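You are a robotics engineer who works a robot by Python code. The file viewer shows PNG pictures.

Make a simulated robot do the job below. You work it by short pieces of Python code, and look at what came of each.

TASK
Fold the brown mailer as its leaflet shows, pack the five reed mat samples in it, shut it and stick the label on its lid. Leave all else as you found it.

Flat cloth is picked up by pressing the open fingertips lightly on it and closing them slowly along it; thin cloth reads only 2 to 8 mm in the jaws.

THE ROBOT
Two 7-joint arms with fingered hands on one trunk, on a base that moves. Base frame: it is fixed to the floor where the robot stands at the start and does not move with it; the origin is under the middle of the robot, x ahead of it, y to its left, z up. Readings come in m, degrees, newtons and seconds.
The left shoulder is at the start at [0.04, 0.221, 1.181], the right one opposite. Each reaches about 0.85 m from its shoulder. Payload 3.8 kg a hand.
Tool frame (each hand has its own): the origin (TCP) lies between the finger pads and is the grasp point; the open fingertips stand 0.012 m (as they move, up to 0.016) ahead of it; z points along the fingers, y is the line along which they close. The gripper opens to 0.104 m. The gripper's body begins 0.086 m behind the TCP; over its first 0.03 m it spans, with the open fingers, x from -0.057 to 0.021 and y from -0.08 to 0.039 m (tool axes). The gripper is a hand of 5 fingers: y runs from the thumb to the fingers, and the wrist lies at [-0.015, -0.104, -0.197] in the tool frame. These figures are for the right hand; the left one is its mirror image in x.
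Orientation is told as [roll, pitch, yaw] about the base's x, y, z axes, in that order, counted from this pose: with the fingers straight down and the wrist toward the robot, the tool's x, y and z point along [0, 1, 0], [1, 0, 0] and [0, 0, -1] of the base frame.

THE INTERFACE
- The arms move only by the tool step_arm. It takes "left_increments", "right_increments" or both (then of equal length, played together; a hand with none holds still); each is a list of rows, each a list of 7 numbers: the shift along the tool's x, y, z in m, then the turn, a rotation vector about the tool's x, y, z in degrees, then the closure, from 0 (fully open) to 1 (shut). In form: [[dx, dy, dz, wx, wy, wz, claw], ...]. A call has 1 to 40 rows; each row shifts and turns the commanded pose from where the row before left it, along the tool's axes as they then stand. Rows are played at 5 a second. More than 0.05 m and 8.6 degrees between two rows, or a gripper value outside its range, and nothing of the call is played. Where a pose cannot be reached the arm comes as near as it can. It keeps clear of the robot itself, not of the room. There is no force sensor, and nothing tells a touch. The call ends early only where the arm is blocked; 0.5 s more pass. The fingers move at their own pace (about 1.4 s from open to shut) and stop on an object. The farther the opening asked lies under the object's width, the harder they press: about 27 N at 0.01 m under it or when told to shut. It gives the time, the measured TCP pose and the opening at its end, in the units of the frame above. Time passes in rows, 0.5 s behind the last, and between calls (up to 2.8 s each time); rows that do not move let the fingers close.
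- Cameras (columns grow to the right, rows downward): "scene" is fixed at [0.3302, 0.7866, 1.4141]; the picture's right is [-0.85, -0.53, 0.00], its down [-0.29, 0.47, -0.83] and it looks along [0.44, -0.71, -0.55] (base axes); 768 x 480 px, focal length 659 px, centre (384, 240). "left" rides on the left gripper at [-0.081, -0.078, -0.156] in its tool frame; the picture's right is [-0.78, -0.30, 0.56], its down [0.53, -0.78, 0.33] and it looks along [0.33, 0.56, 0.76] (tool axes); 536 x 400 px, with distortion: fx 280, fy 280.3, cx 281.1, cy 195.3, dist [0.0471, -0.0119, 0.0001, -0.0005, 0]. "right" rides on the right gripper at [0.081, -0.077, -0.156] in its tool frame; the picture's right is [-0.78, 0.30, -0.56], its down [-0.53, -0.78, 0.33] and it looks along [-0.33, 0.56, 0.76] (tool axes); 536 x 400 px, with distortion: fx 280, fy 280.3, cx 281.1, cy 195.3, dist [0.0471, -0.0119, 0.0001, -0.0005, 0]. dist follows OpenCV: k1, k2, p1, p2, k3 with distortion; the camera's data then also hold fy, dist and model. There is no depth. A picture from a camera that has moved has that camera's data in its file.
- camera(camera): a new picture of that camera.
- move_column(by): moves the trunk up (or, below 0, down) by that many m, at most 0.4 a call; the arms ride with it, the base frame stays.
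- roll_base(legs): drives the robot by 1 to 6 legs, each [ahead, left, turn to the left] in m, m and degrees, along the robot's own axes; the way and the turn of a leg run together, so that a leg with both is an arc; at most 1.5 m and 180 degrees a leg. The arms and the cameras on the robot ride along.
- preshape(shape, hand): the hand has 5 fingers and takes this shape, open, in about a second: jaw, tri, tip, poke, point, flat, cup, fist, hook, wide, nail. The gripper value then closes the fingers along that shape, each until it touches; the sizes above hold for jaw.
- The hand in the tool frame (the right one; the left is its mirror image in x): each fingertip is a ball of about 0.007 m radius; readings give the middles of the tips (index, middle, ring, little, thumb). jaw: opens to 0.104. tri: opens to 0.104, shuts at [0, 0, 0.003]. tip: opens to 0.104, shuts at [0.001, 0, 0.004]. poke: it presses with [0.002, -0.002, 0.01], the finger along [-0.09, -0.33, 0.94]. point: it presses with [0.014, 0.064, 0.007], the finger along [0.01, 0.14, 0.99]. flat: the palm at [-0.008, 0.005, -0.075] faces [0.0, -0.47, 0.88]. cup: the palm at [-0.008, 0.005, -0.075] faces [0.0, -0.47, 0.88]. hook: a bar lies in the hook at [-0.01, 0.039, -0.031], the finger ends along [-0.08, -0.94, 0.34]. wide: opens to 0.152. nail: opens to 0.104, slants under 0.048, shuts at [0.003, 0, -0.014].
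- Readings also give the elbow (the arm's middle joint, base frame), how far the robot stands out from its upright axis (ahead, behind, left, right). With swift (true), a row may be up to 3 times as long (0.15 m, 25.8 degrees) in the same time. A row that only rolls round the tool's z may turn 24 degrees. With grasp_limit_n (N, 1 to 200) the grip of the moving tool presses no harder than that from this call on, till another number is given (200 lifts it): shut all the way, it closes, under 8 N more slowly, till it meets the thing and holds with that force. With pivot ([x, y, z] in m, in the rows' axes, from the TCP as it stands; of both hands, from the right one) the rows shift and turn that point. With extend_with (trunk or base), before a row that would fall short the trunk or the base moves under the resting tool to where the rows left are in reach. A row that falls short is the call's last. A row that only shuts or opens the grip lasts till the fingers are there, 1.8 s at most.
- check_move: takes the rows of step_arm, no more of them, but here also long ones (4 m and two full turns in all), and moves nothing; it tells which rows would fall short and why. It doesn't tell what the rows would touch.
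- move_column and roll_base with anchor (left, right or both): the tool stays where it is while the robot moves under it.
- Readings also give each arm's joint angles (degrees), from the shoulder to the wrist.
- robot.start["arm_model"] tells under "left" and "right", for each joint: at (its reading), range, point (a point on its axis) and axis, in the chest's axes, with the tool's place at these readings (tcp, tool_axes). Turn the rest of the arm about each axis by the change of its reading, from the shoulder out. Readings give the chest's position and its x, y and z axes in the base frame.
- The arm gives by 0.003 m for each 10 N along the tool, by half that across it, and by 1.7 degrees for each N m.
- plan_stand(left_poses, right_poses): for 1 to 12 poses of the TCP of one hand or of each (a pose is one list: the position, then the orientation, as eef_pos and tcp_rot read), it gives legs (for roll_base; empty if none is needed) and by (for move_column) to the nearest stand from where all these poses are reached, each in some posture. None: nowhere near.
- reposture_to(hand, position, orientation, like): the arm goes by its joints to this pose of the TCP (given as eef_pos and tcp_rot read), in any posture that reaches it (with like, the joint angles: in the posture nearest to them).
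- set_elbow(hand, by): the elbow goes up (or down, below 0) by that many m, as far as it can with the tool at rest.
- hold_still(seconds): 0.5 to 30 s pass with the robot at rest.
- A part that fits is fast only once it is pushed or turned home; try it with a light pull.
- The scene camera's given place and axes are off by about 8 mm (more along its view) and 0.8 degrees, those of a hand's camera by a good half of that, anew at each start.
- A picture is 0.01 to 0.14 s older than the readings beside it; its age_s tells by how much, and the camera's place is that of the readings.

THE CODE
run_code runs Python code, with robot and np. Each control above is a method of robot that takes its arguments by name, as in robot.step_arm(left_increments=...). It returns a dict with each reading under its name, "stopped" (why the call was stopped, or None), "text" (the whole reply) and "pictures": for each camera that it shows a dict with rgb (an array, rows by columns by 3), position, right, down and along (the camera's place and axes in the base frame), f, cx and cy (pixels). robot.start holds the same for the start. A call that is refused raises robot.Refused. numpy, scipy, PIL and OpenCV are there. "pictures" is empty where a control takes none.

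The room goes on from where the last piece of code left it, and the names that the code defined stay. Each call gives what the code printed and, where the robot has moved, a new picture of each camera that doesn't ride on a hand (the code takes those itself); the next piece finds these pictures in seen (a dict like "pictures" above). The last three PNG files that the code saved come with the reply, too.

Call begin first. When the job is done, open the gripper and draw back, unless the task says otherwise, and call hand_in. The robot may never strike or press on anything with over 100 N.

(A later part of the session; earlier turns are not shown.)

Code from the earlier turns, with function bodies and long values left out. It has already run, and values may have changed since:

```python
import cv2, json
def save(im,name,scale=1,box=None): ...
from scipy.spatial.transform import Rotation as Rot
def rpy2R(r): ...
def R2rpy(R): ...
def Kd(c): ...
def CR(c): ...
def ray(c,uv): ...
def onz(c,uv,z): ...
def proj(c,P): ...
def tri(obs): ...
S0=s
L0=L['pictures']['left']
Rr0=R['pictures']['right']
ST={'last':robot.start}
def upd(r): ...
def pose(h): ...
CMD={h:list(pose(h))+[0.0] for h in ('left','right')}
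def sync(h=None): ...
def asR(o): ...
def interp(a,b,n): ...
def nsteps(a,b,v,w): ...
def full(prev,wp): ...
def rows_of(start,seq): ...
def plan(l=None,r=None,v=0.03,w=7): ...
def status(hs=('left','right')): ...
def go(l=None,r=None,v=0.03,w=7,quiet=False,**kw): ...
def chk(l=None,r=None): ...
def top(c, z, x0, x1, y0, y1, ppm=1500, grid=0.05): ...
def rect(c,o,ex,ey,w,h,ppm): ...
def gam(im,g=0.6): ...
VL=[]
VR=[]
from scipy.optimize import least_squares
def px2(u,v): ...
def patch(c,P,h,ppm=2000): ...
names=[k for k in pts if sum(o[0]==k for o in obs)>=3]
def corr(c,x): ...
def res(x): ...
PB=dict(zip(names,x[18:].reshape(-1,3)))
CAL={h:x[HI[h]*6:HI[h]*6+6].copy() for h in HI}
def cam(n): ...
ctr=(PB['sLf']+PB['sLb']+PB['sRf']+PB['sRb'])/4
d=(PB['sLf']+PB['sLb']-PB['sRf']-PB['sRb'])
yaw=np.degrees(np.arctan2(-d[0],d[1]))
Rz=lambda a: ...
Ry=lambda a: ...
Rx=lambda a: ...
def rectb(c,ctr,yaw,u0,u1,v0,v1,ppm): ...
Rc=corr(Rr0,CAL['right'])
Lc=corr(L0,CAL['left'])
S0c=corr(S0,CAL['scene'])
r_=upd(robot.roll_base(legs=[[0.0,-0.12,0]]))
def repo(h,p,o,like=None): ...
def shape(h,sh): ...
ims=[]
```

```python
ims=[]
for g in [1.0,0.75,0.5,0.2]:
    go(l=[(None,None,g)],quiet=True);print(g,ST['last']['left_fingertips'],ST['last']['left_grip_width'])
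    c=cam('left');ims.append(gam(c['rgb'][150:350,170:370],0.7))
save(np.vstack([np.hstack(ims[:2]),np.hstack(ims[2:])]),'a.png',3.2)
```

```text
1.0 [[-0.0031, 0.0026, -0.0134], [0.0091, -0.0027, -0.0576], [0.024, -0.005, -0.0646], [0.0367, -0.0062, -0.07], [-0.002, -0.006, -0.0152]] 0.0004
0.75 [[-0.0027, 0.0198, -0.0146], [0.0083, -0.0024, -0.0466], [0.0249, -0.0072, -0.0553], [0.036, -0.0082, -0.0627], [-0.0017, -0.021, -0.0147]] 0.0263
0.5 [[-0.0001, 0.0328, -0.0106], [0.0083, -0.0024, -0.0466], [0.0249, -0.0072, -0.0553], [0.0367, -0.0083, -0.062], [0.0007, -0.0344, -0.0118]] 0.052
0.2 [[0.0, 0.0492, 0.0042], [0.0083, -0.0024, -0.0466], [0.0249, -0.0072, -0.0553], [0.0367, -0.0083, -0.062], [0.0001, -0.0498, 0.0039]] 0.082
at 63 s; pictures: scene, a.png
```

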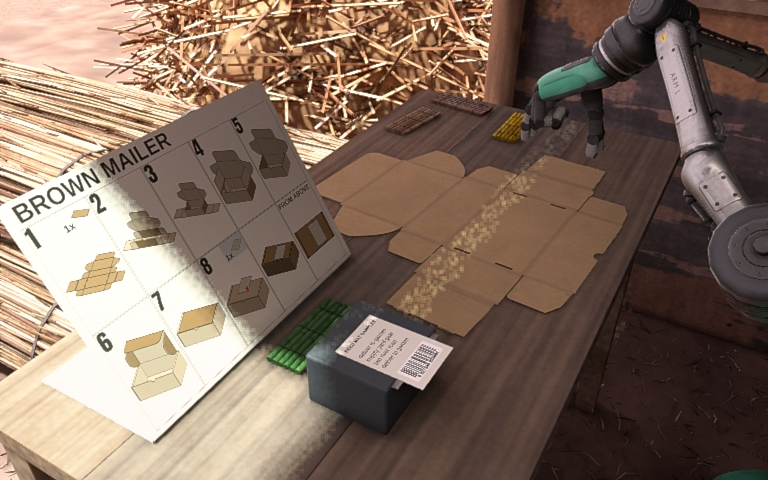

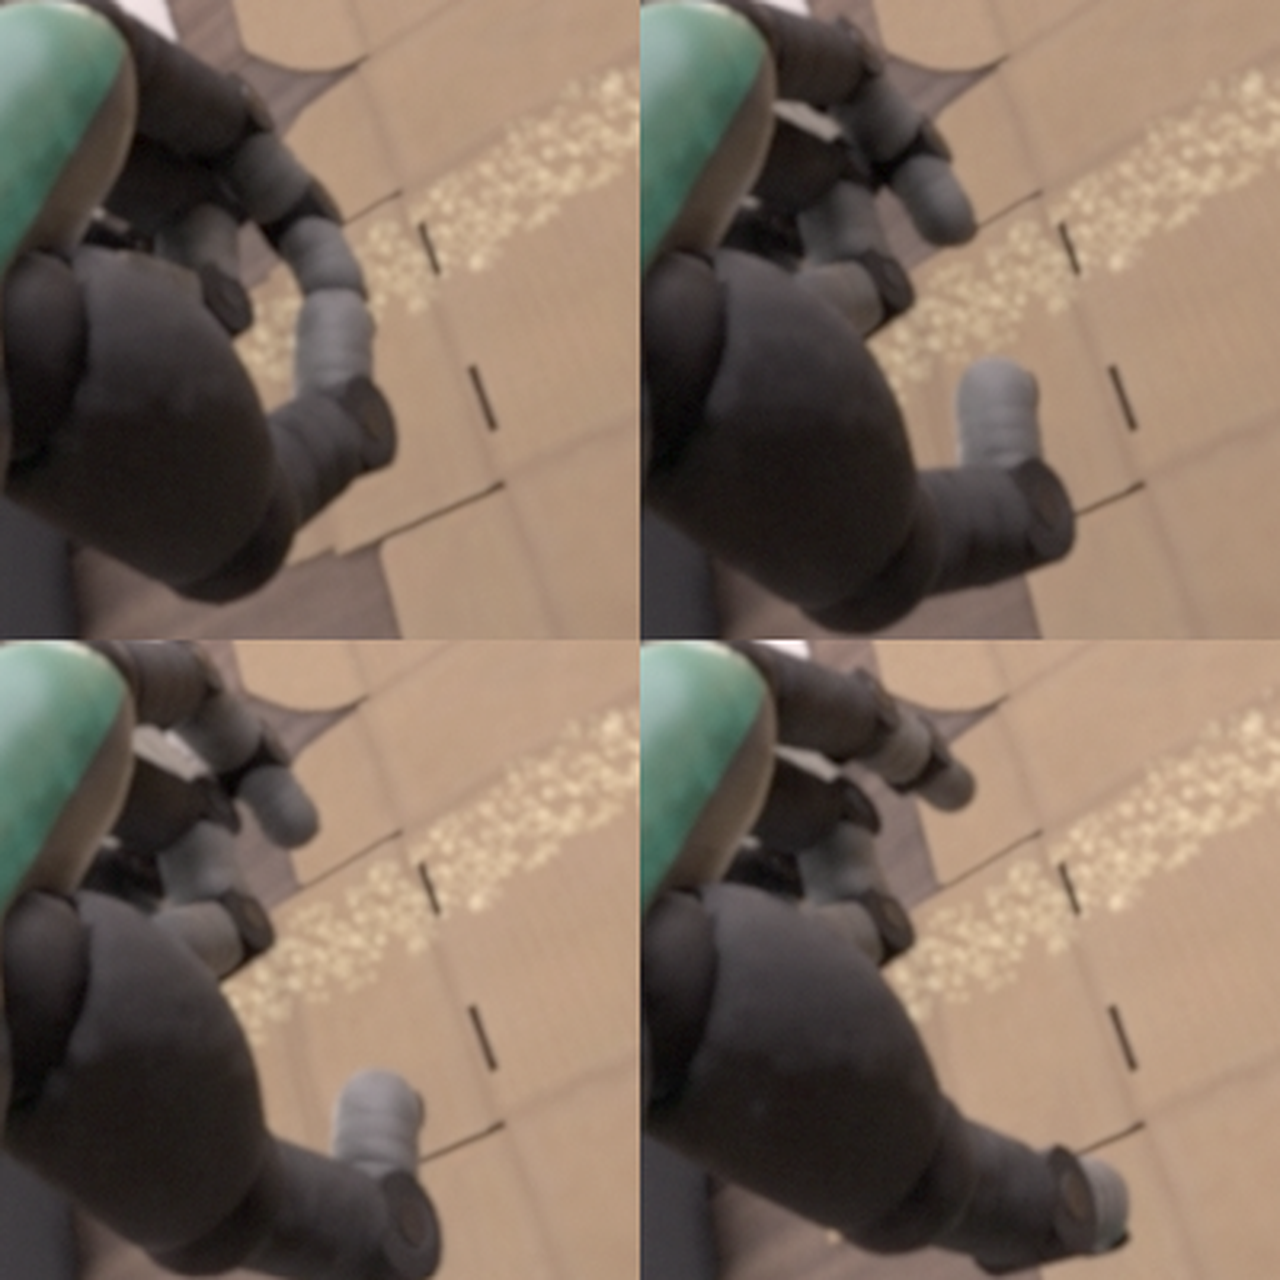

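```python
shape('left','poke');shape('right','poke')
B={'c':ctr.copy(),'yaw':yaw}
def W(u,v,z=0): return B['c']+Rz(B['yaw'])@np.array([u,v,z])
def tips(h):
    p,Rm=pose(h);return p+np.array(ST['last'][h+'_fingertips'])@Rm.T
go(l=[(W(0.03,0.16,0.08),[0,0,-20])],r=[(W(0.03,-0.16,0.08),[0,0,20])])
go(l=[(W(0.03,0.16,0.02),)],r=[(W(0.03,-0.16,0.02),)],v=0.02)
for z in [0.016,0.014,0.012,0.010,0.008,0.006]:
    go(l=[(W(0.03,0.16,z),)],r=[(W(0.03,-0.16,z),)],quiet=True)
    print(z,[ (round(pose(h)[0][2]-CMD[h][0][2],4),tips(h)[0],ST['last'][h+'_fingertips'][0]) for h in ('left','right')])
```

```text
left [0.6823 0.0294 0.8833] [0.0, -0.1, -20.0] w 0.0 err [-0.0011  0.0004 -0.0008] rot err 0.1 J [61.3, 21.6, -41.9, 63.6, 43.5, -63.6, 3.9]
right [ 0.6707 -0.2906  0.8858] [-0.2, 0.0, 19.7] w 0.0001 err [0.0002 0.0001 0.0017] rot err 0.4 J [60.4, 26.9, -44.0, 68.6, 46.7, -63.6, 5.3]
left [0.6825 0.0283 0.8233] [0.0, -0.1, -20.1] w 0.0 err [-0.0009 -0.0007 -0.0008] rot err 0.1 J [57.9, 19.5, -42.6, 57.6, 42.5, -56.2, 1.3]
right [ 0.6718 -0.2914  0.8241] [-0.2, 0.0, 19.8] w 0.0001 err [ 0.0013 -0.0007 -0.    ] rot err 0.3 J [56.7, 24.7, -44.8, 62.9, 45.3, -56.3, 2.9]
0.016 [(np.float64(-0.0002), array([0.6826, 0.0263, 0.8169]), [-0.003, 0.0003, 0.003]), (np.float64(-0.0002), array([ 0.6602, -0.2903,  0.8211]), [0.0039, -0.0101, -0.0012])]
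0.014 [(np.float64(0.0008), array([0.6827, 0.0252, 0.8159]), [-0.003, 0.0003, 0.003]), (np.float64(-0.0001), array([ 0.6601, -0.29  ,  0.8192]), [0.0039, -0.0101, -0.0012])]
0.012 [(np.float64(-0.0016), array([0.6835, 0.0262, 0.8115]), [-0.003, 0.0003, 0.003]), (np.float64(-0.0004), array([ 0.6612, -0.2907,  0.8169]), [0.0039, -0.0101, -0.0012])]
0.01 [(np.float64(0.0001), array([0.6834, 0.0255, 0.8112]), [-0.003, 0.0003, 0.003]), (np.float64(0.0011), array([ 0.6604, -0.2901,  0.8164]), [0.0039, -0.0101, -0.0012])]
0.008 [(np.float64(0.0021), array([0.683 , 0.0257, 0.8112]), [-0.003, 0.0003, 0.003]), (np.float64(-0.0), array([ 0.6599, -0.2897,  0.8133]), [0.0039, -0.0101, -0.0012])]
0.006 [(np.float64(0.004), array([0.6834, 0.0257, 0.8117]), [-0.0018, 0.0003, 0.0024]), (np.float64(0.0004), array([ 0.6592, -0.2903,  0.8114]), [0.0039, -0.0113, -0.0009])]
at 77 s; pictures: scene
```

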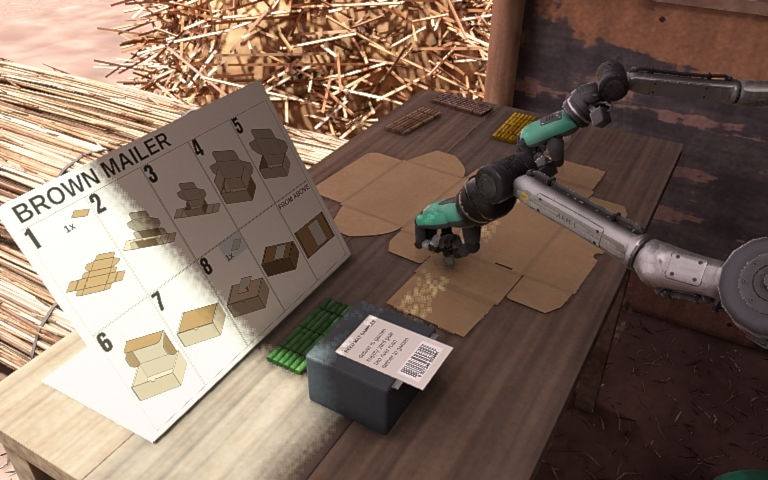

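```python
go(l=[(W(0.03,0.16,0.008),)],r=[(W(0.03,-0.16,0.004),)])
B={'c':np.array([0.53,-0.14,0.8043]),'yaw':0.0}
go(l=[(W(0.03,0.16,0.008),[0,0,-18])],r=[(W(0.03,-0.16,0.004),[0,0,22])],v=0.008)
print(tips('left')[0],tips('right')[0])
cl=cam('left');cr=cam('right')
save(top(cl,0.8043,0.33,0.93,-0.45,0.2,1600),'a.png');save(top(cr,0.8043,0.33,0.93,-0.45,0.2,1600),'b.png')
```

```text
left [0.6845 0.0302 0.8118] [-0.2, -0.1, -20.0] w 0.0 err [ 0.0011  0.0012 -0.0003] rot err 0.2 J [57.5, 18.7, -42.6, 55.8, 42.3, -54.6, 0.5]
right [ 0.671  -0.2923  0.8085] [-0.1, 0.0, 19.7] w 0.0001 err [ 0.0005 -0.0016  0.0004] rot err 0.3 J [55.9, 23.9, -45.0, 61.0, 45.0, -54.4, 2.2]
left [0.5593 0.0196 0.8113] [-0.2, -0.3, -17.8] w 0.0 err [-0.0007 -0.0004 -0.001 ] rot err 0.4 J [39.0, 35.4, -42.8, 96.4, 33.6, -63.4, 23.0]
right [ 0.5622 -0.2993  0.8143] [0.2, -0.9, 22.1] w 0.0001 err [0.0022 0.0007 0.006 ] rot err 0.9 J [40.3, 42.4, -43.7, 95.6, 43.4, -57.9, 15.4]
[0.5571 0.0175 0.8092] [ 0.5648 -0.2963  0.811 ]
at 81 s; pictures: scene, a.png, b.png
```

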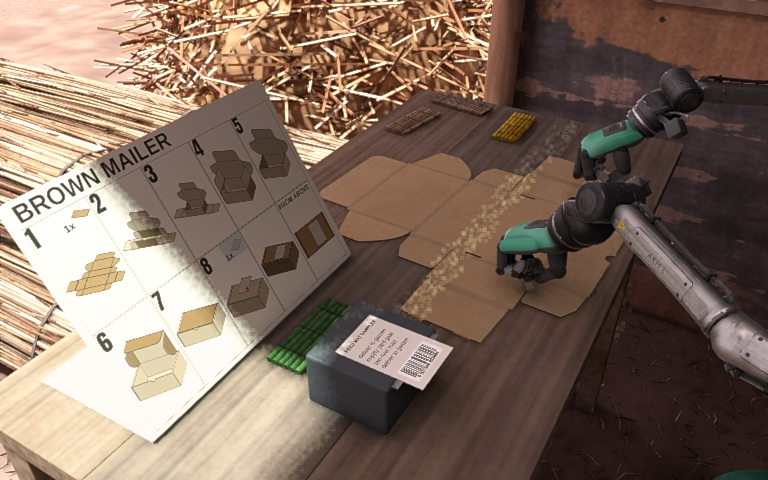

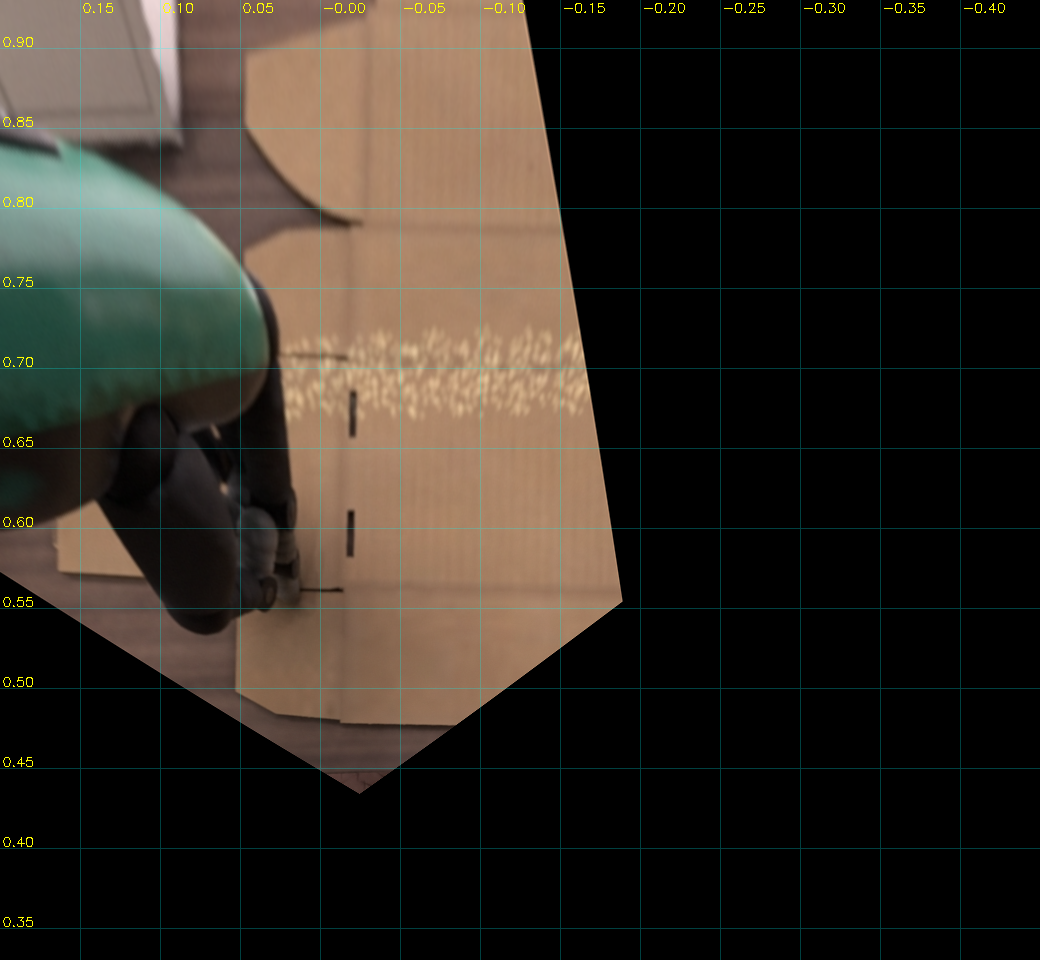

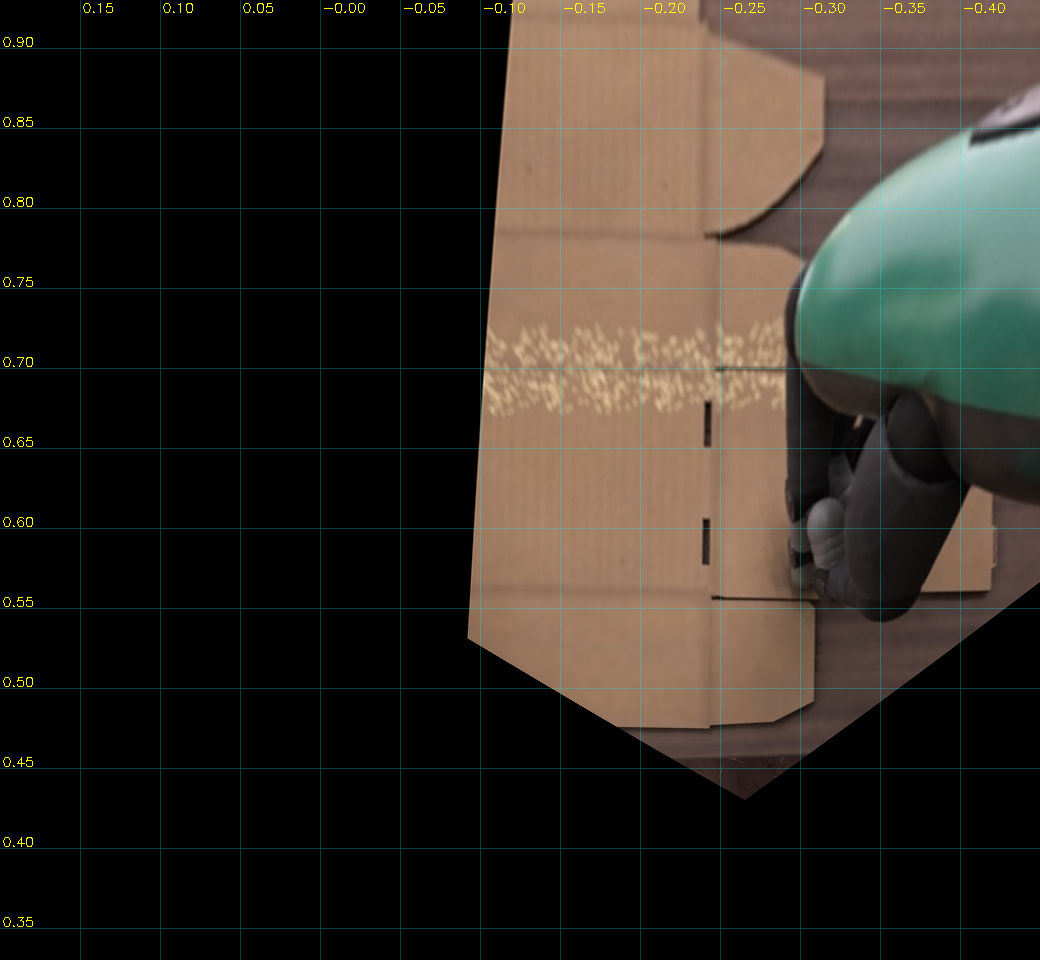

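```python
def up(dz,hs=('left','right'),**k):
    return go(**{h[0]:[(CMD[h][0]+[0,0,dz],)] for h in hs},**k)
up(0.06)
shape('left','flat');shape('right','flat')
print(ST['last']['left_fingertips'],ST['last']['right_fingertips'])
B={'c':np.array([0.631,-0.131,0.8043]),'yaw':-1.5}
def tcp_for(P,o,tp): return np.array(P)-asR(o)@np.array(tp)
FL=np.array(ST['last']['left_fingertips'][1]);FR=np.array(ST['last']['right_fingertips'][1])
ol=[0,10,-15];orr=[0,10,15]
go(l=[(tcp_for(W(0.04,0.13,0.05),ol,FL),ol),(tcp_for(W(0.04,0.13,0.012),ol,FL),)],r=[(tcp_for(W(0.04,-0.13,0.05),orr,FR),orr),(tcp_for(W(0.04,-0.13,0.012),orr,FR),)],v=0.02)
for z in [0.007,0.003,-0.001]:
    go(l=[(tcp_for(W(0.04,0.13,z),ol,FL),)],r=[(tcp_for(W(0.04,-0.13,z),orr,FR),)])
    print(tips('left')[:,2],tips('right')[:,2])
```

```text
left [0.56   0.021  0.8719] [-0.1, -0.2, -17.8] w 0.0 err [ 0.      0.001  -0.0004] rot err 0.3 J [43.6, 37.1, -41.4, 101.4, 37.6, -70.9, 24.0]
right [ 0.5621 -0.299   0.8682] [0.1, 0.1, 22.1] w 0.0001 err [ 0.0021  0.001  -0.0001] rot err 0.2 J [44.2, 43.8, -41.6, 100.0, 46.7, -65.7, 16.2]
[[-0.0117, 0.0962, -0.0239], [0.0105, 0.1059, -0.02], [0.0319, 0.098, -0.0244], [0.0552, 0.075, -0.0359], [-0.0399, 0.0565, -0.0469]] [[0.0116, 0.095, -0.0229], [-0.0111, 0.1048, -0.0169], [-0.0321, 0.0899, -0.0165], [-0.057, 0.0703, -0.031], [0.0424, 0.0541, -0.0464]]
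left [0.5677 0.0151 0.814 ] [-0.2, 10.1, -15.2] w 0.0 err [ 0.0001 -0.0006 -0.001 ] rot err 0.3 J [47.0, 29.6, -45.2, 86.7, 37.6, -73.9, 22.3]
right [ 0.5612 -0.2792  0.8176] [0.1, 9.9, 15.1] w 0.0001 err [-0.001  -0.0004 -0.0003] rot err 0.2 J [47.6, 34.3, -46.7, 88.9, 41.2, -72.7, 22.4]
left [0.5676 0.0162 0.8097] [-0.3, 10.0, -15.2] w 0.0 err [ 0.      0.0005 -0.0003] rot err 0.3 J [46.7, 29.4, -45.4, 86.3, 37.4, -73.2, 22.2]
right [ 0.5629 -0.2801  0.813 ] [0.1, 9.9, 15.1] w 0.0001 err [ 0.0007 -0.0013  0.0001] rot err 0.2 J [47.4, 34.1, -46.8, 88.4, 40.9, -72.1, 22.3]
[0.8166 0.811  0.8163 0.8317 0.8463] [0.8185 0.8139 0.8196 0.8352 0.8502]
left [0.5667 0.016  0.8069] [-0.1, 9.6, -15.2] w 0.0 err [-0.0009  0.0003  0.0009] rot err 0.5 J [46.4, 29.4, -45.4, 86.1, 37.0, -72.5, 22.2]
right [ 0.5646 -0.2773  0.8084] [0.1, 9.8, 15.1] w 0.0001 err [ 0.0024  0.0015 -0.0005] rot err 0.2 J [47.1, 33.8, -47.0, 87.9, 40.6, -71.5, 22.2]
[0.8144 0.8085 0.8143 0.8297 0.8438] [0.8141 0.8095 0.8152 0.8307 0.8455]
left [0.5682 0.0158 0.8027] [-0.1, 9.0, -15.1] w 0.0 err [0.0006 0.0001 0.0007] rot err 1.0 J [46.0, 29.4, -45.5, 86.2, 36.5, -71.7, 22.3]
right [ 0.5618 -0.2788  0.806 ] [0.1, 9.7, 15.1] w 0.0001 err [-0.0004 -0.      0.0011] rot err 0.3 J [46.6, 34.0, -47.0, 87.9, 40.4, -70.8, 22.2]
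[0.8113 0.8069 0.8112 0.8263 0.8403] [0.8119 0.8083 0.813  0.8285 0.8432]
at 87 s; pictures: scene
```

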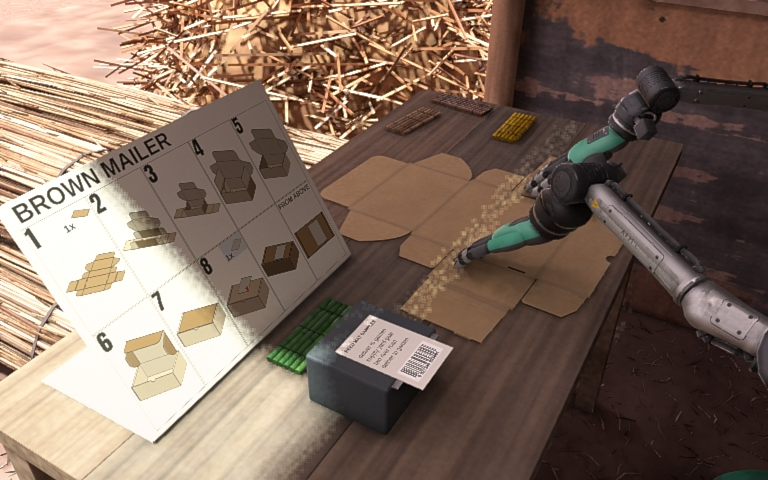

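```python
def sh(d,hs=('left','right'),**k):
    return go(**{h[0]:[(CMD[h][0]+np.array(d),)] for h in hs},**k)
sh([-0.04,-0.004,0],v=0.006)
print(tips('left')[:,2],tips('right')[:,2])
cl=cam('left');cr=cam('right')
save(np.hstack([top(cl,0.8043,0.35,0.93,-0.2,0.2,1600),top(cr,0.8043,0.35,0.93,-0.45,-0.05,1600)]),'a.png')
```

```text
left [0.5305 0.0108 0.8051] [-0.1, 8.7, -14.8] w 0.0 err [ 0.0029 -0.0009  0.0031] rot err 1.3 J [40.9, 33.5, -45.1, 96.7, 34.6, -73.9, 27.2]
right [ 0.5232 -0.2832  0.8065] [0.0, 9.3, 15.0] w 0.0001 err [ 0.001  -0.0004  0.0016] rot err 0.7 J [42.1, 40.4, -47.3, 98.9, 39.9, -71.4, 27.5]
[0.8142 0.8087 0.8141 0.8291 0.843 ] [0.8147 0.8094 0.8142 0.8296 0.8441]
at 89 s; pictures: scene, a.png
```

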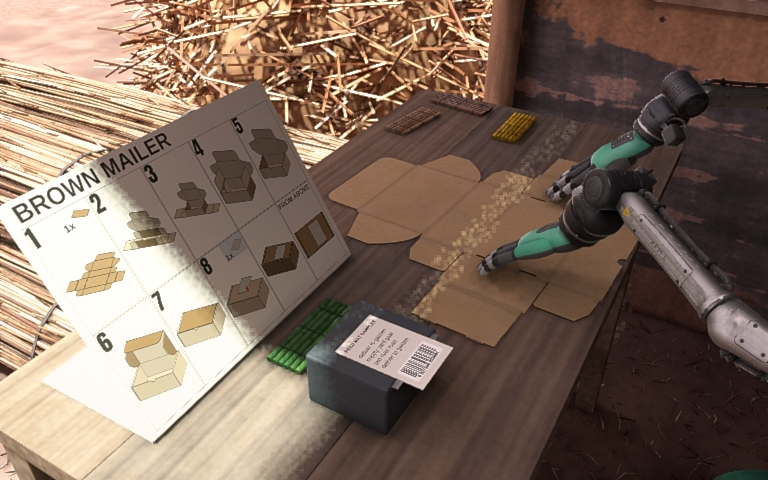

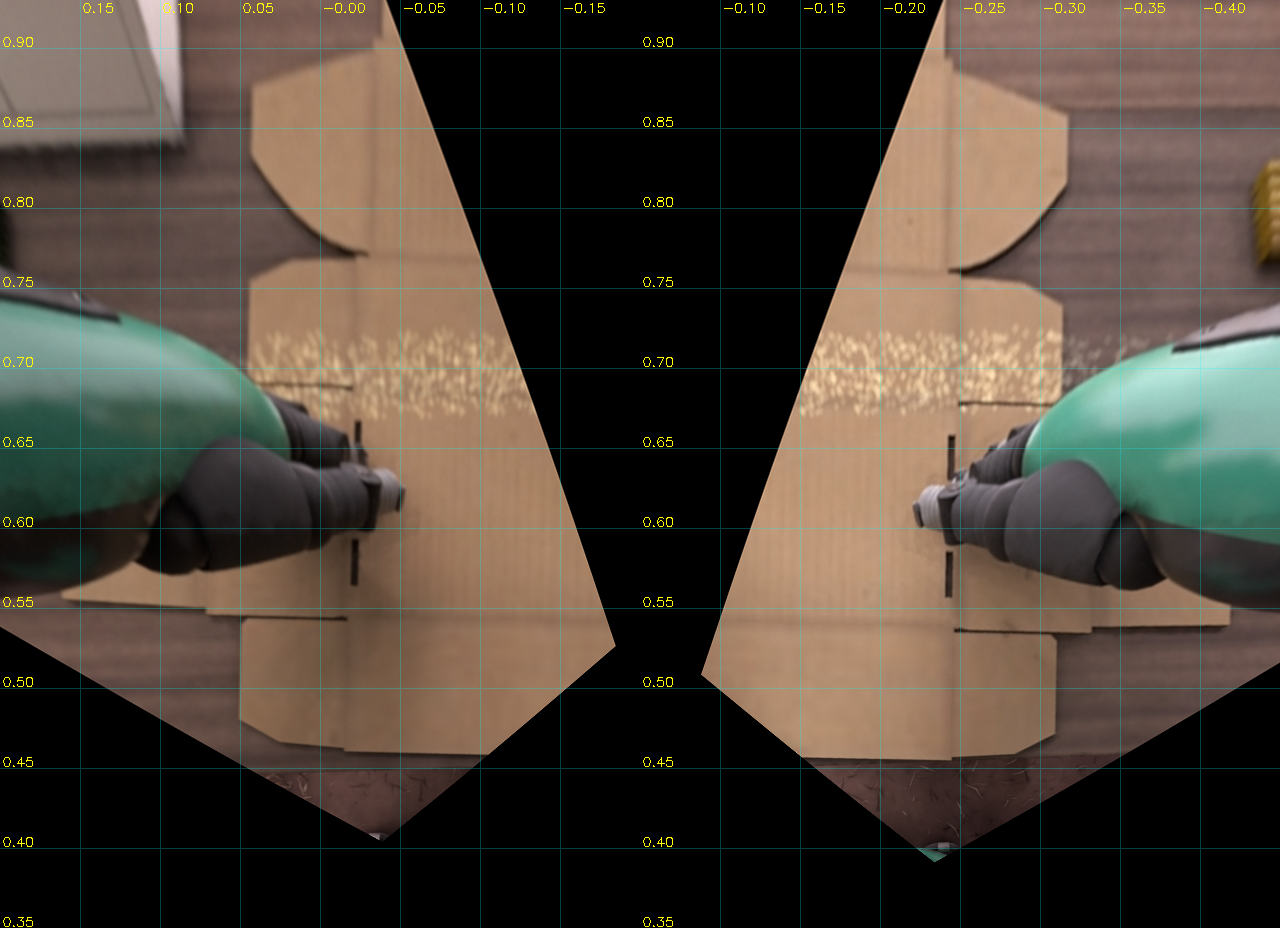

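```python
sh([0,0,-0.002],quiet=True)
sh([-0.07,0,0],v=0.01)
# wire model; angles in degrees, 0 = flat
def rot_about(ax,pt,a):
    T=np.eye(4);Rm=Rot.from_rotvec(np.array(ax,float)*np.radians(a)).as_matrix();T[:3,:3]=Rm;T[:3,3]=np.array(pt)-Rm@np.array(pt);return T
PAN={}
def addp(n,par,ax,pt,poly): PAN[n]=(par,ax,np.array(list(pt)+[0])/1000.,np.array([list(q)+[0] for q in poly])/1000.)
addp('base',None,None,(0,0),[(-70,-117),(70,-117),(70,117),(-70,117)])
addp('F','base',(0,1,0),(-70,0),[(-70,-114),(-153,-114),(-153,-10),(-143,0),(-153,10),(-153,114),(-70,114)])
addp('K','base',(0,-1,0),(70,0),[(70,-114),(153.5,-114),(153.5,114),(70,114)])
addp('lid','K',(0,-1,0),(153.5,0),[(153.5,-105),(288.5,-105),(288.5,105),(153.5,105)])
addp('tuck','lid',(0,-1,0),(288.5,0),[(288.5,-100),(347,-100),(359,-94),(364,-82),(364,82),(359,94),(347,100),(288.5,100)])
for sd,sg in (('L',1),('R',-1)):
    m=lambda P:[(a,b*sg) for a,b in P]
    addp('eF'+sd,'F',(sg,0,0),(0,113*sg),m([(-73,113),(-73,174),(-77,178.5),(-136,178.5),(-149,154),(-151.5,113)]))
    addp('eK'+sd,'K',(sg,0,0),(0,113*sg),m([(73,113),(73,174),(77,178.5),(135.5,178.5),(149,153),(151.5,113)]))
    addp('S'+sd,'base',(sg,0,0),(0,117*sg),m([(-71,117),(-71,200),(71,200),(71,117)]))
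    addp('T'+sd,'S'+sd,(sg,0,0),(0,200*sg),m([(-67,200),(-67,207),(67,207),(67,200)]))
    addp('I'+sd,'T'+sd,(sg,0,0),(0,207*sg),m([(-67,207),(-64,289),(-50,289),(-49,292),(-24,292),(-23,289),(23,289),(24,292),(49,292),(50,289),(64,289),(67,207)]))
    addp('D'+sd,'lid',(sg,0,0),(0,103.5*sg),m([(157,103.5),(157,114),(166,134),(186,159),(212,179),(255,179),(283,103.5)]))
    for k,u0 in (('f',-51),('b',22)):
        addp('s'+sd+k,'base',None,(0,0),m([(u0,108),(u0+29,108),(u0+29,112),(u0,112)]))
A={}
def TF(n,A_=None,B_=None):
    A_=A if A_ is None else A_;B_=B if B_ is None else B_
    par,ax,pt,_=PAN[n]
    if par is None:
        T=np.eye(4);T[:3,:3]=Rz(B_['yaw'])@Ry(B_.get('pitch',0))@Rx(B_.get('roll',0));T[:3,3]=B_['c'];return T
    T=TF(par,A_,B_)
    return T if ax is None else T@rot_about(ax,pt,A_.get(n,0))
def PP(n,u,v,w=0,A_=None,B_=None): return (TF(n,A_,B_)@np.array([u/1000,v/1000,w/1000,1]))[:3]
def over(c,scale=2,box=None,g=0.8,draw=True):
    im=cv2.resize(gam(c['rgb'],g),None,fx=scale,fy=scale,interpolation=cv2.INTER_CUBIC)
    if draw:
      ov=im.copy()
      for n in PAN:
        T=TF(n);P=PAN[n][3]@T[:3,:3].T+T[:3,3]
        for a,b in zip(P,np.roll(P,-1,0)):
            Q=np.linspace(a,b,8);Z=(Q-c['position'])@CR(c).T
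            ok=(Z[:,2]>0.02)&(np.hypot(Z[:,0],Z[:,1])<1.5*Z[:,2])
            if ok.sum()>1:
                uv=(proj(c,Q[ok])+0.5)*scale-0.5
                cv2.polylines(ov,[(uv*8).astype(np.int32)],False,(0,255,255),1,cv2.LINE_AA,3)
      im=cv2.addWeighted(im,0.4,ov,0.6,0)
    if box: im=im[int(box[1]*scale):int(box[3]*scale),int(box[0]*scale):int(box[2]*scale)]
    return im
cl=cam('left');cr=cam('right')
save(np.hstack([top(cl,0.8043,0.33,0.88,-0.2,0.2,1600),top(cr,0.8043,0.33,0.88,-0.45,-0.05,1600)]),'a.png')
```

```text
left [0.4609 0.0107 0.8039] [-0.1, 8.4, -15.0] w 0.0 err [ 0.0033 -0.001   0.0039] rot err 1.6 J [32.4, 41.6, -45.2, 112.9, 31.9, -75.4, 35.0]
right [ 0.4536 -0.2829  0.8042] [0.0, 9.1, 15.0] w 0.0962 err [ 0.0014 -0.0001  0.0013] rot err 0.9 J [33.1, 48.9, -46.1, 115.0, 36.8, -72.2, 35.5]
at 92 s; pictures: scene, a.png
```

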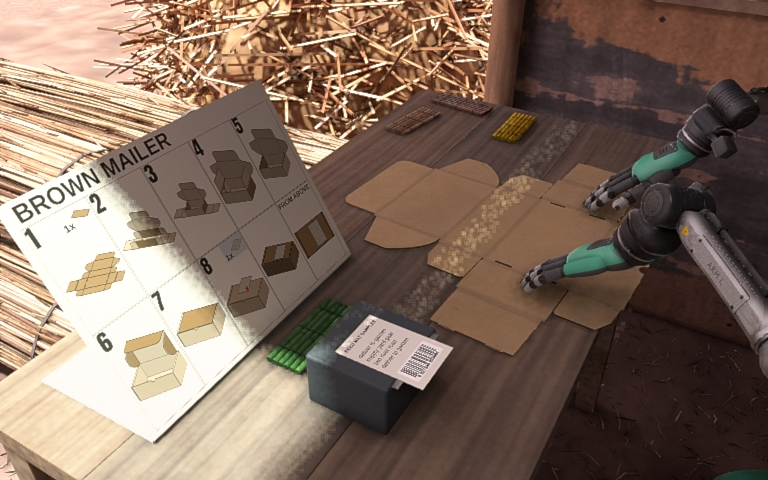

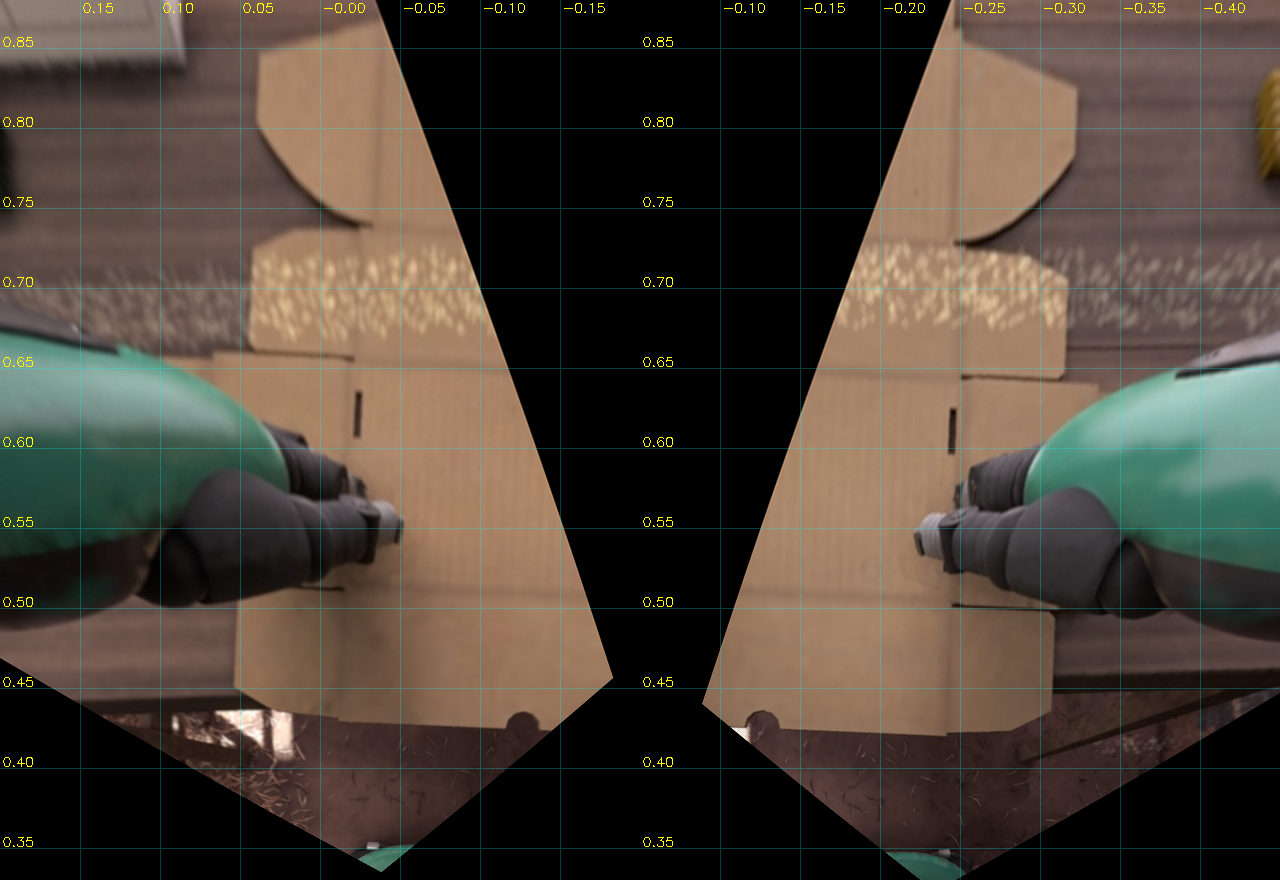

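```python
up(0.05)
def slots(c,guess=None,z=0.8043,ppm=2000):
    # dark slot centroids near the model's slots
    out=[]
    for n,(u,v) in dict(Lf=(-36.5,110),Lb=(36.5,110),Rf=(-36.5,-110),Rb=(36.5,-110)).items():
        P=PP('base',u,v)
        if ((P-c['position'])@c['along'])<0.03: continue
        I=patch(c,P,0.028,ppm)
        if I is None: continue
        T=np.ones((81,31),np.float32);T[11:70,11:20]=0
        m=cv2.matchTemplate(I,cv2.GaussianBlur(T,(0,0),1.5),cv2.TM_CCOEFF_NORMED);_,mx,_,loc=cv2.minMaxLoc(m)
        if mx>0.75: out.append((np.array([u,v])/1000,(P+np.array([-(loc[1]-(m.shape[0]-1)/2)/ppm,-(loc[0]-(m.shape[1]-1)/2)/ppm,0]))[:2],n))
    return out
def fitB(cs):
    o=sum([slots(c) for c in cs],[])
    if len(set(a[2] for a in o))<2: print('few slots',o);return
    f=lambda x:np.ravel([x[:2]+Rz(x[2])[:2,:2]@a-b for a,b,_ in o])
    s_=least_squares(f,[*B['c'][:2],B['yaw']]);B['c'][:2]=s_.x[:2];B['yaw']=s_.x[2]
    print('B',B,[a[2] for a in o],'res',np.abs(s_.fun).max().round(4))
B={'c':np.array([0.58,-0.133,0.8043]),'yaw':-2.6}
cl=cam('left');cr=cam('right');fitB([cl,cr])
ol=[0,-25,-25];orr=[0,10,75]
chk(l=[(tcp_for(W(-0.2,0.04,0.06),ol,FL),ol),(tcp_for(W(-0.2,0.04,-0.02),ol,FL),),(tcp_for(W(-0.14,0.04,-0.02),ol,FL),),(tcp_for(W(-0.12,0.04,0.06),ol,FL),),(tcp_for(W(-0.04,0.04,0.07),ol,FL),)])
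chk(r=[(tcp_for(W(0.05,-0.17,0.06),orr,FR),orr),(tcp_for(W(0.05,-0.17,0.0),orr,FR),)])
save(np.hstack([over(cl,1.4),over(cr,1.4)]),'a.png')
```

```text
left [0.4573 0.0119 0.8499] [-0.2, 9.9, -15.0] w 0.0 err [-0.0003  0.0002 -0.0001] rot err 0.2 J [36.2, 41.8, -42.6, 116.8, 36.9, -83.4, 35.1]
right [ 0.4532 -0.2837  0.8521] [0.1, 10.0, 15.1] w 0.0962 err [ 0.001  -0.0009 -0.0008] rot err 0.1 J [37.0, 49.5, -43.3, 118.6, 42.1, -79.4, 35.3]
few slots [(array([-0.0365, -0.11  ]), array([ 0.5355, -0.2417]), 'Rf')]
every row is in reach
left fingertips at the last pose, as now bent (base frame): [[0.523, -0.107, 0.873], [0.543, -0.091, 0.873], [0.542, -0.067, 0.874], [0.529, -0.036, 0.875], [0.47, -0.113, 0.878]]
every row is in reach
right fingertips at the last pose, as now bent (base frame): [[0.598, -0.307, 0.813], [0.622, -0.304, 0.806], [0.641, -0.317, 0.812], [0.658, -0.341, 0.828], [0.562, -0.333, 0.842]]
at 93 s; pictures: scene, a.png
```

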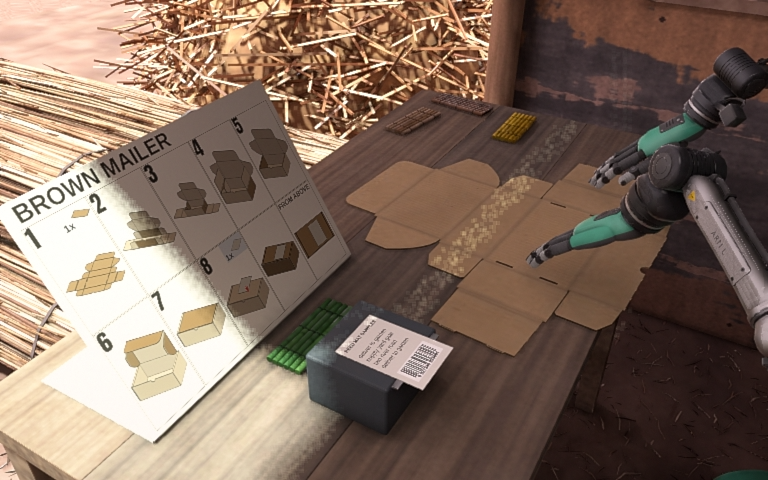

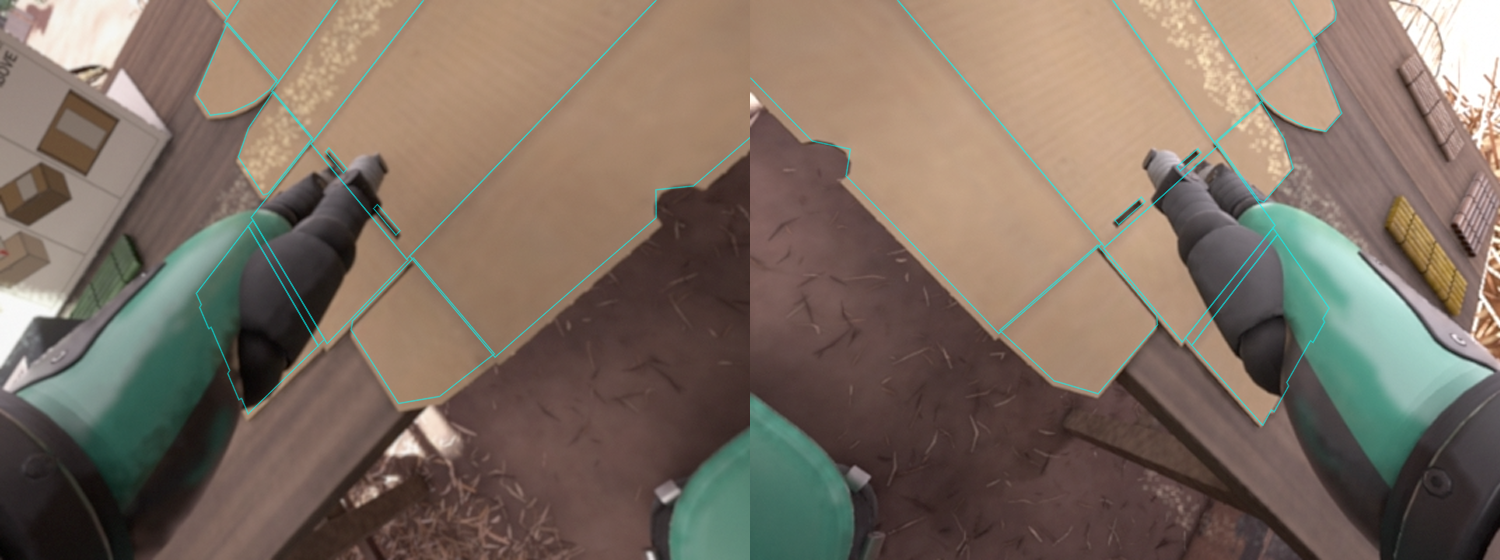

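```python
B['c'][0]=0.578
go(r=[(tcp_for(W(0.045,-0.17,0.06),orr,FR),orr),(tcp_for(W(0.045,-0.17,0.012),orr,FR),)],
   l=[(tcp_for(W(-0.19,0.04,0.06),ol,FL),ol),(tcp_for(W(-0.19,0.04,-0.018),ol,FL),)],v=0.025)
go(r=[(tcp_for(W(0.045,-0.17,-0.001),orr,FR),)],l=[(tcp_for(W(-0.144,0.04,-0.018),ol,FL),)],v=0.01)
print(tips('left'),tips('right'))
def arcF(a,r=72,v=40,off=-10): return PP('F',-70-r,v,off,{'F':a})
go(l=[(tcp_for(arcF(a,74 if a<20 else 70),ol,FL),) for a in range(0,51,10)],v=0.008)
A['F']=50
cl=cam('left');cr=cam('right');sc=cam('scene')
save(np.hstack([over(cl,1.4),over(cr,1.4)]),'a.png');save(over(sc,3,(400,120,768,400)),'b.png')
```

```text
left [ 0.3065 -0.057   0.7219] [-0.1, -25.2, -25.0] w 0.0 err [ 0.0003 -0.0001 -0.0015] rot err 0.2 J [-11.5, 46.8, -50.6, 122.9, -50.4, -35.2, 76.1]
right [ 0.5785 -0.4055  0.8175] [0.0, 9.9, 75.1] w 0.0962 err [ 0.0015 -0.001  -0.0004] rot err 0.1 J [57.8, 36.9, -43.1, 58.2, 79.1, -80.1, -68.7]
left [ 0.3519 -0.0594  0.7218] [-0.1, -25.2, -25.0] w 0.0 err [-0.0003 -0.0004 -0.0016] rot err 0.2 J [-3.5, 44.6, -50.9, 119.1, -40.3, -33.9, 70.4]
right [ 0.5779 -0.4042  0.8055] [0.1, 9.3, 75.1] w 0.0962 err [0.0009 0.0003 0.0006] rot err 0.7 J [57.0, 36.2, -42.9, 56.8, 79.1, -78.8, -70.0]
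[[ 0.4166 -0.1024  0.7844]
 [ 0.4365 -0.0869  0.7849]
 [ 0.4359 -0.0638  0.7851]
 [ 0.4229 -0.0316  0.7861]
 [ 0.3633 -0.1086  0.7884]] [[ 0.5913 -0.3057  0.8141]
 [ 0.6156 -0.3016  0.8082]
 [ 0.6353 -0.3158  0.8132]
 [ 0.6521 -0.3396  0.8285]
 [ 0.5566 -0.3321  0.8432]]
left [ 0.3732 -0.0606  0.7881] [-0.1, -25.2, -24.9] w 0.0 err [-0.0003 -0.0006 -0.0005] rot err 0.2 J [4.0, 49.7, -51.8, 129.3, -25.5, -42.0, 62.5]
at 100 s; pictures: scene, a.png, b.png
```

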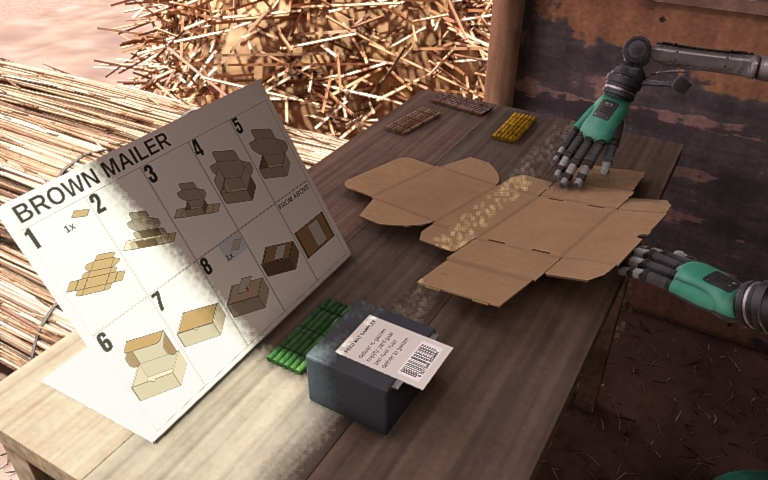

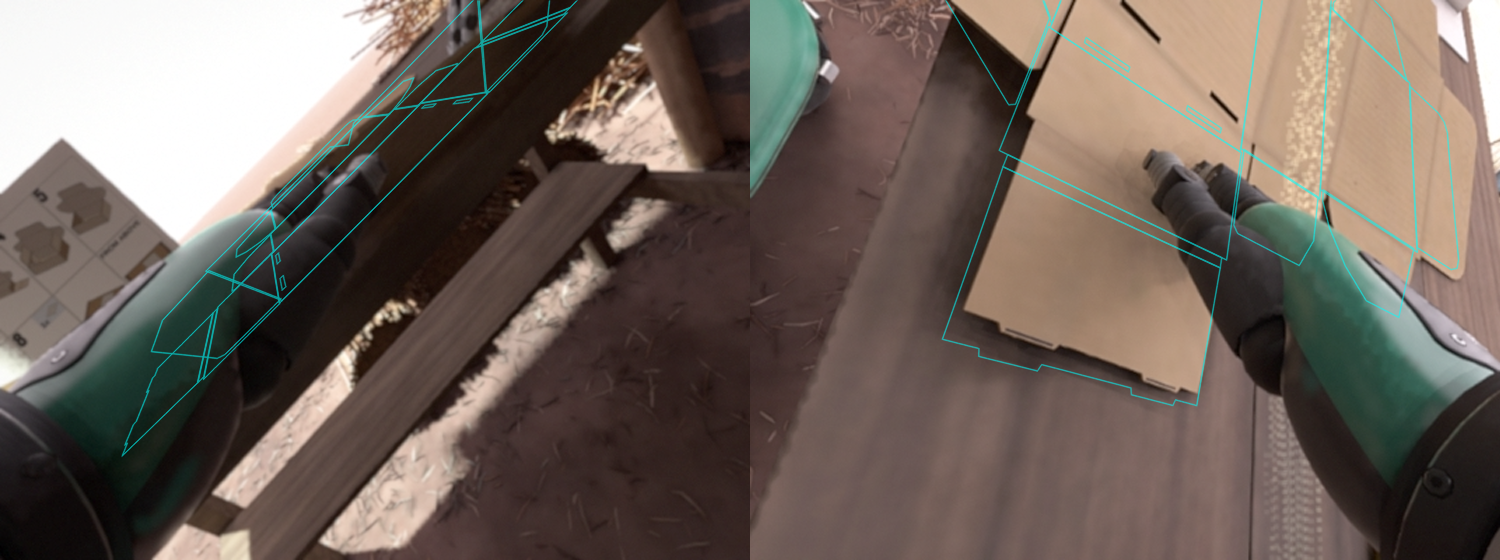

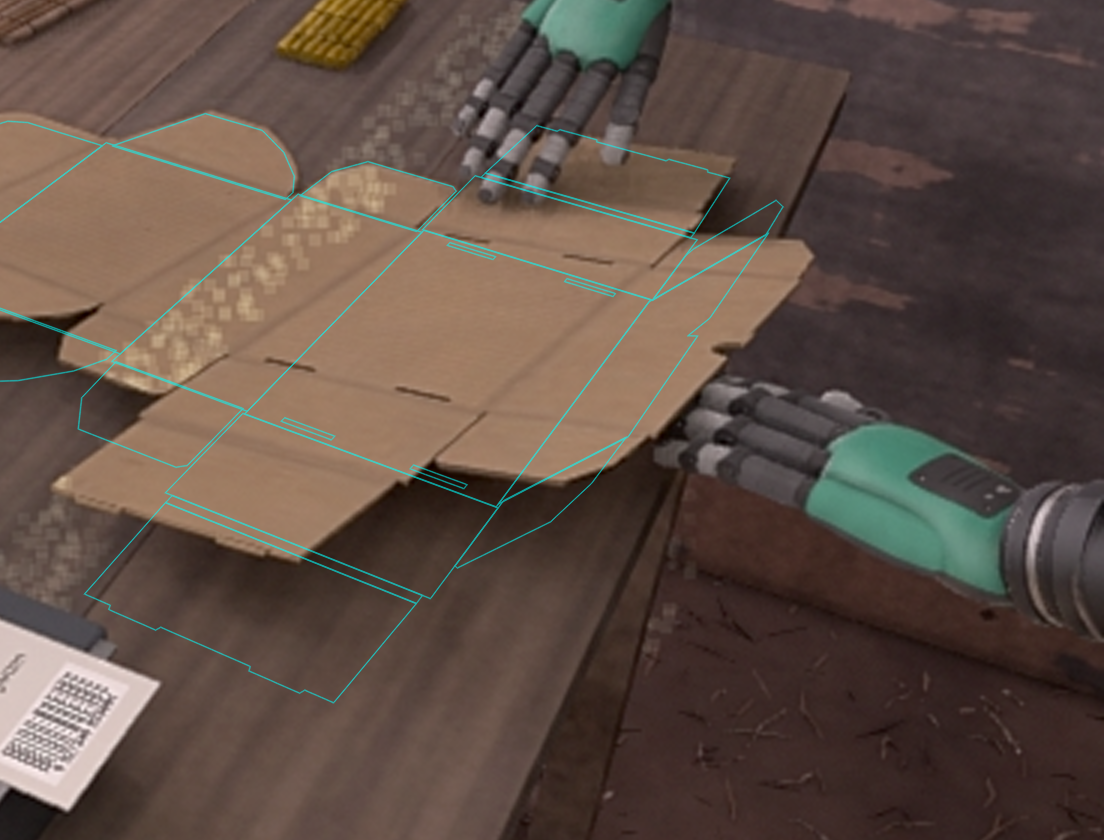

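```python
go(l=[(tcp_for(arcF(a,74 if a<20 else 72),ol,FL),) for a in range(40,-1,-10)]+[(tcp_for(W(-0.146,0.04,-0.02),ol,FL),)],v=0.008)
up(0.07,('right',))
shape('right','poke');print(ST['last']['right_fingertips'])
A['F']=0
go(r=[(W(0.0,-0.10,0.10),[0,0,70])])
cr=cam('right');sc=cam('scene');fitB([cr])
save(over(cr,2),'a.png');save(over(sc,3,(400,120,768,400)),'b.png')
```

```text
left [ 0.3507 -0.0594  0.7201] [-0.1, -25.3, -24.9] w 0.0 err [ 0.0005 -0.0005 -0.0013] rot err 0.3 J [-4.2, 44.5, -50.4, 119.1, -40.8, -33.6, 70.5]
right [ 0.5764 -0.4059  0.8754] [0.1, 9.9, 75.1] w 0.0962 err [-0.0006 -0.0014  0.0005] rot err 0.2 J [61.6, 40.0, -43.3, 63.9, 81.0, -85.0, -63.7]
[[0.0017, 0.006, 0.0057], [-0.0092, -0.0021, -0.0449], [-0.0255, -0.0069, -0.0523], [-0.0395, -0.0087, -0.056], [0.0109, 0.0006, -0.0375]]
right [ 0.5732 -0.2337  0.9033] [0.2, 0.0, 69.9] w 0.0 err [-0.0003 -0.0008 -0.001 ] rot err 0.2 J [59.1, 31.5, -44.6, 78.6, 77.6, -75.4, -40.3]
B {'c': array([ 0.5801, -0.1294,  0.8043]), 'yaw': np.float64(-3.8374026529208494)} ['Lf', 'Lb', 'Rf', 'Rb'] res 0.0007
at 106 s; pictures: scene, a.png, b.png
```

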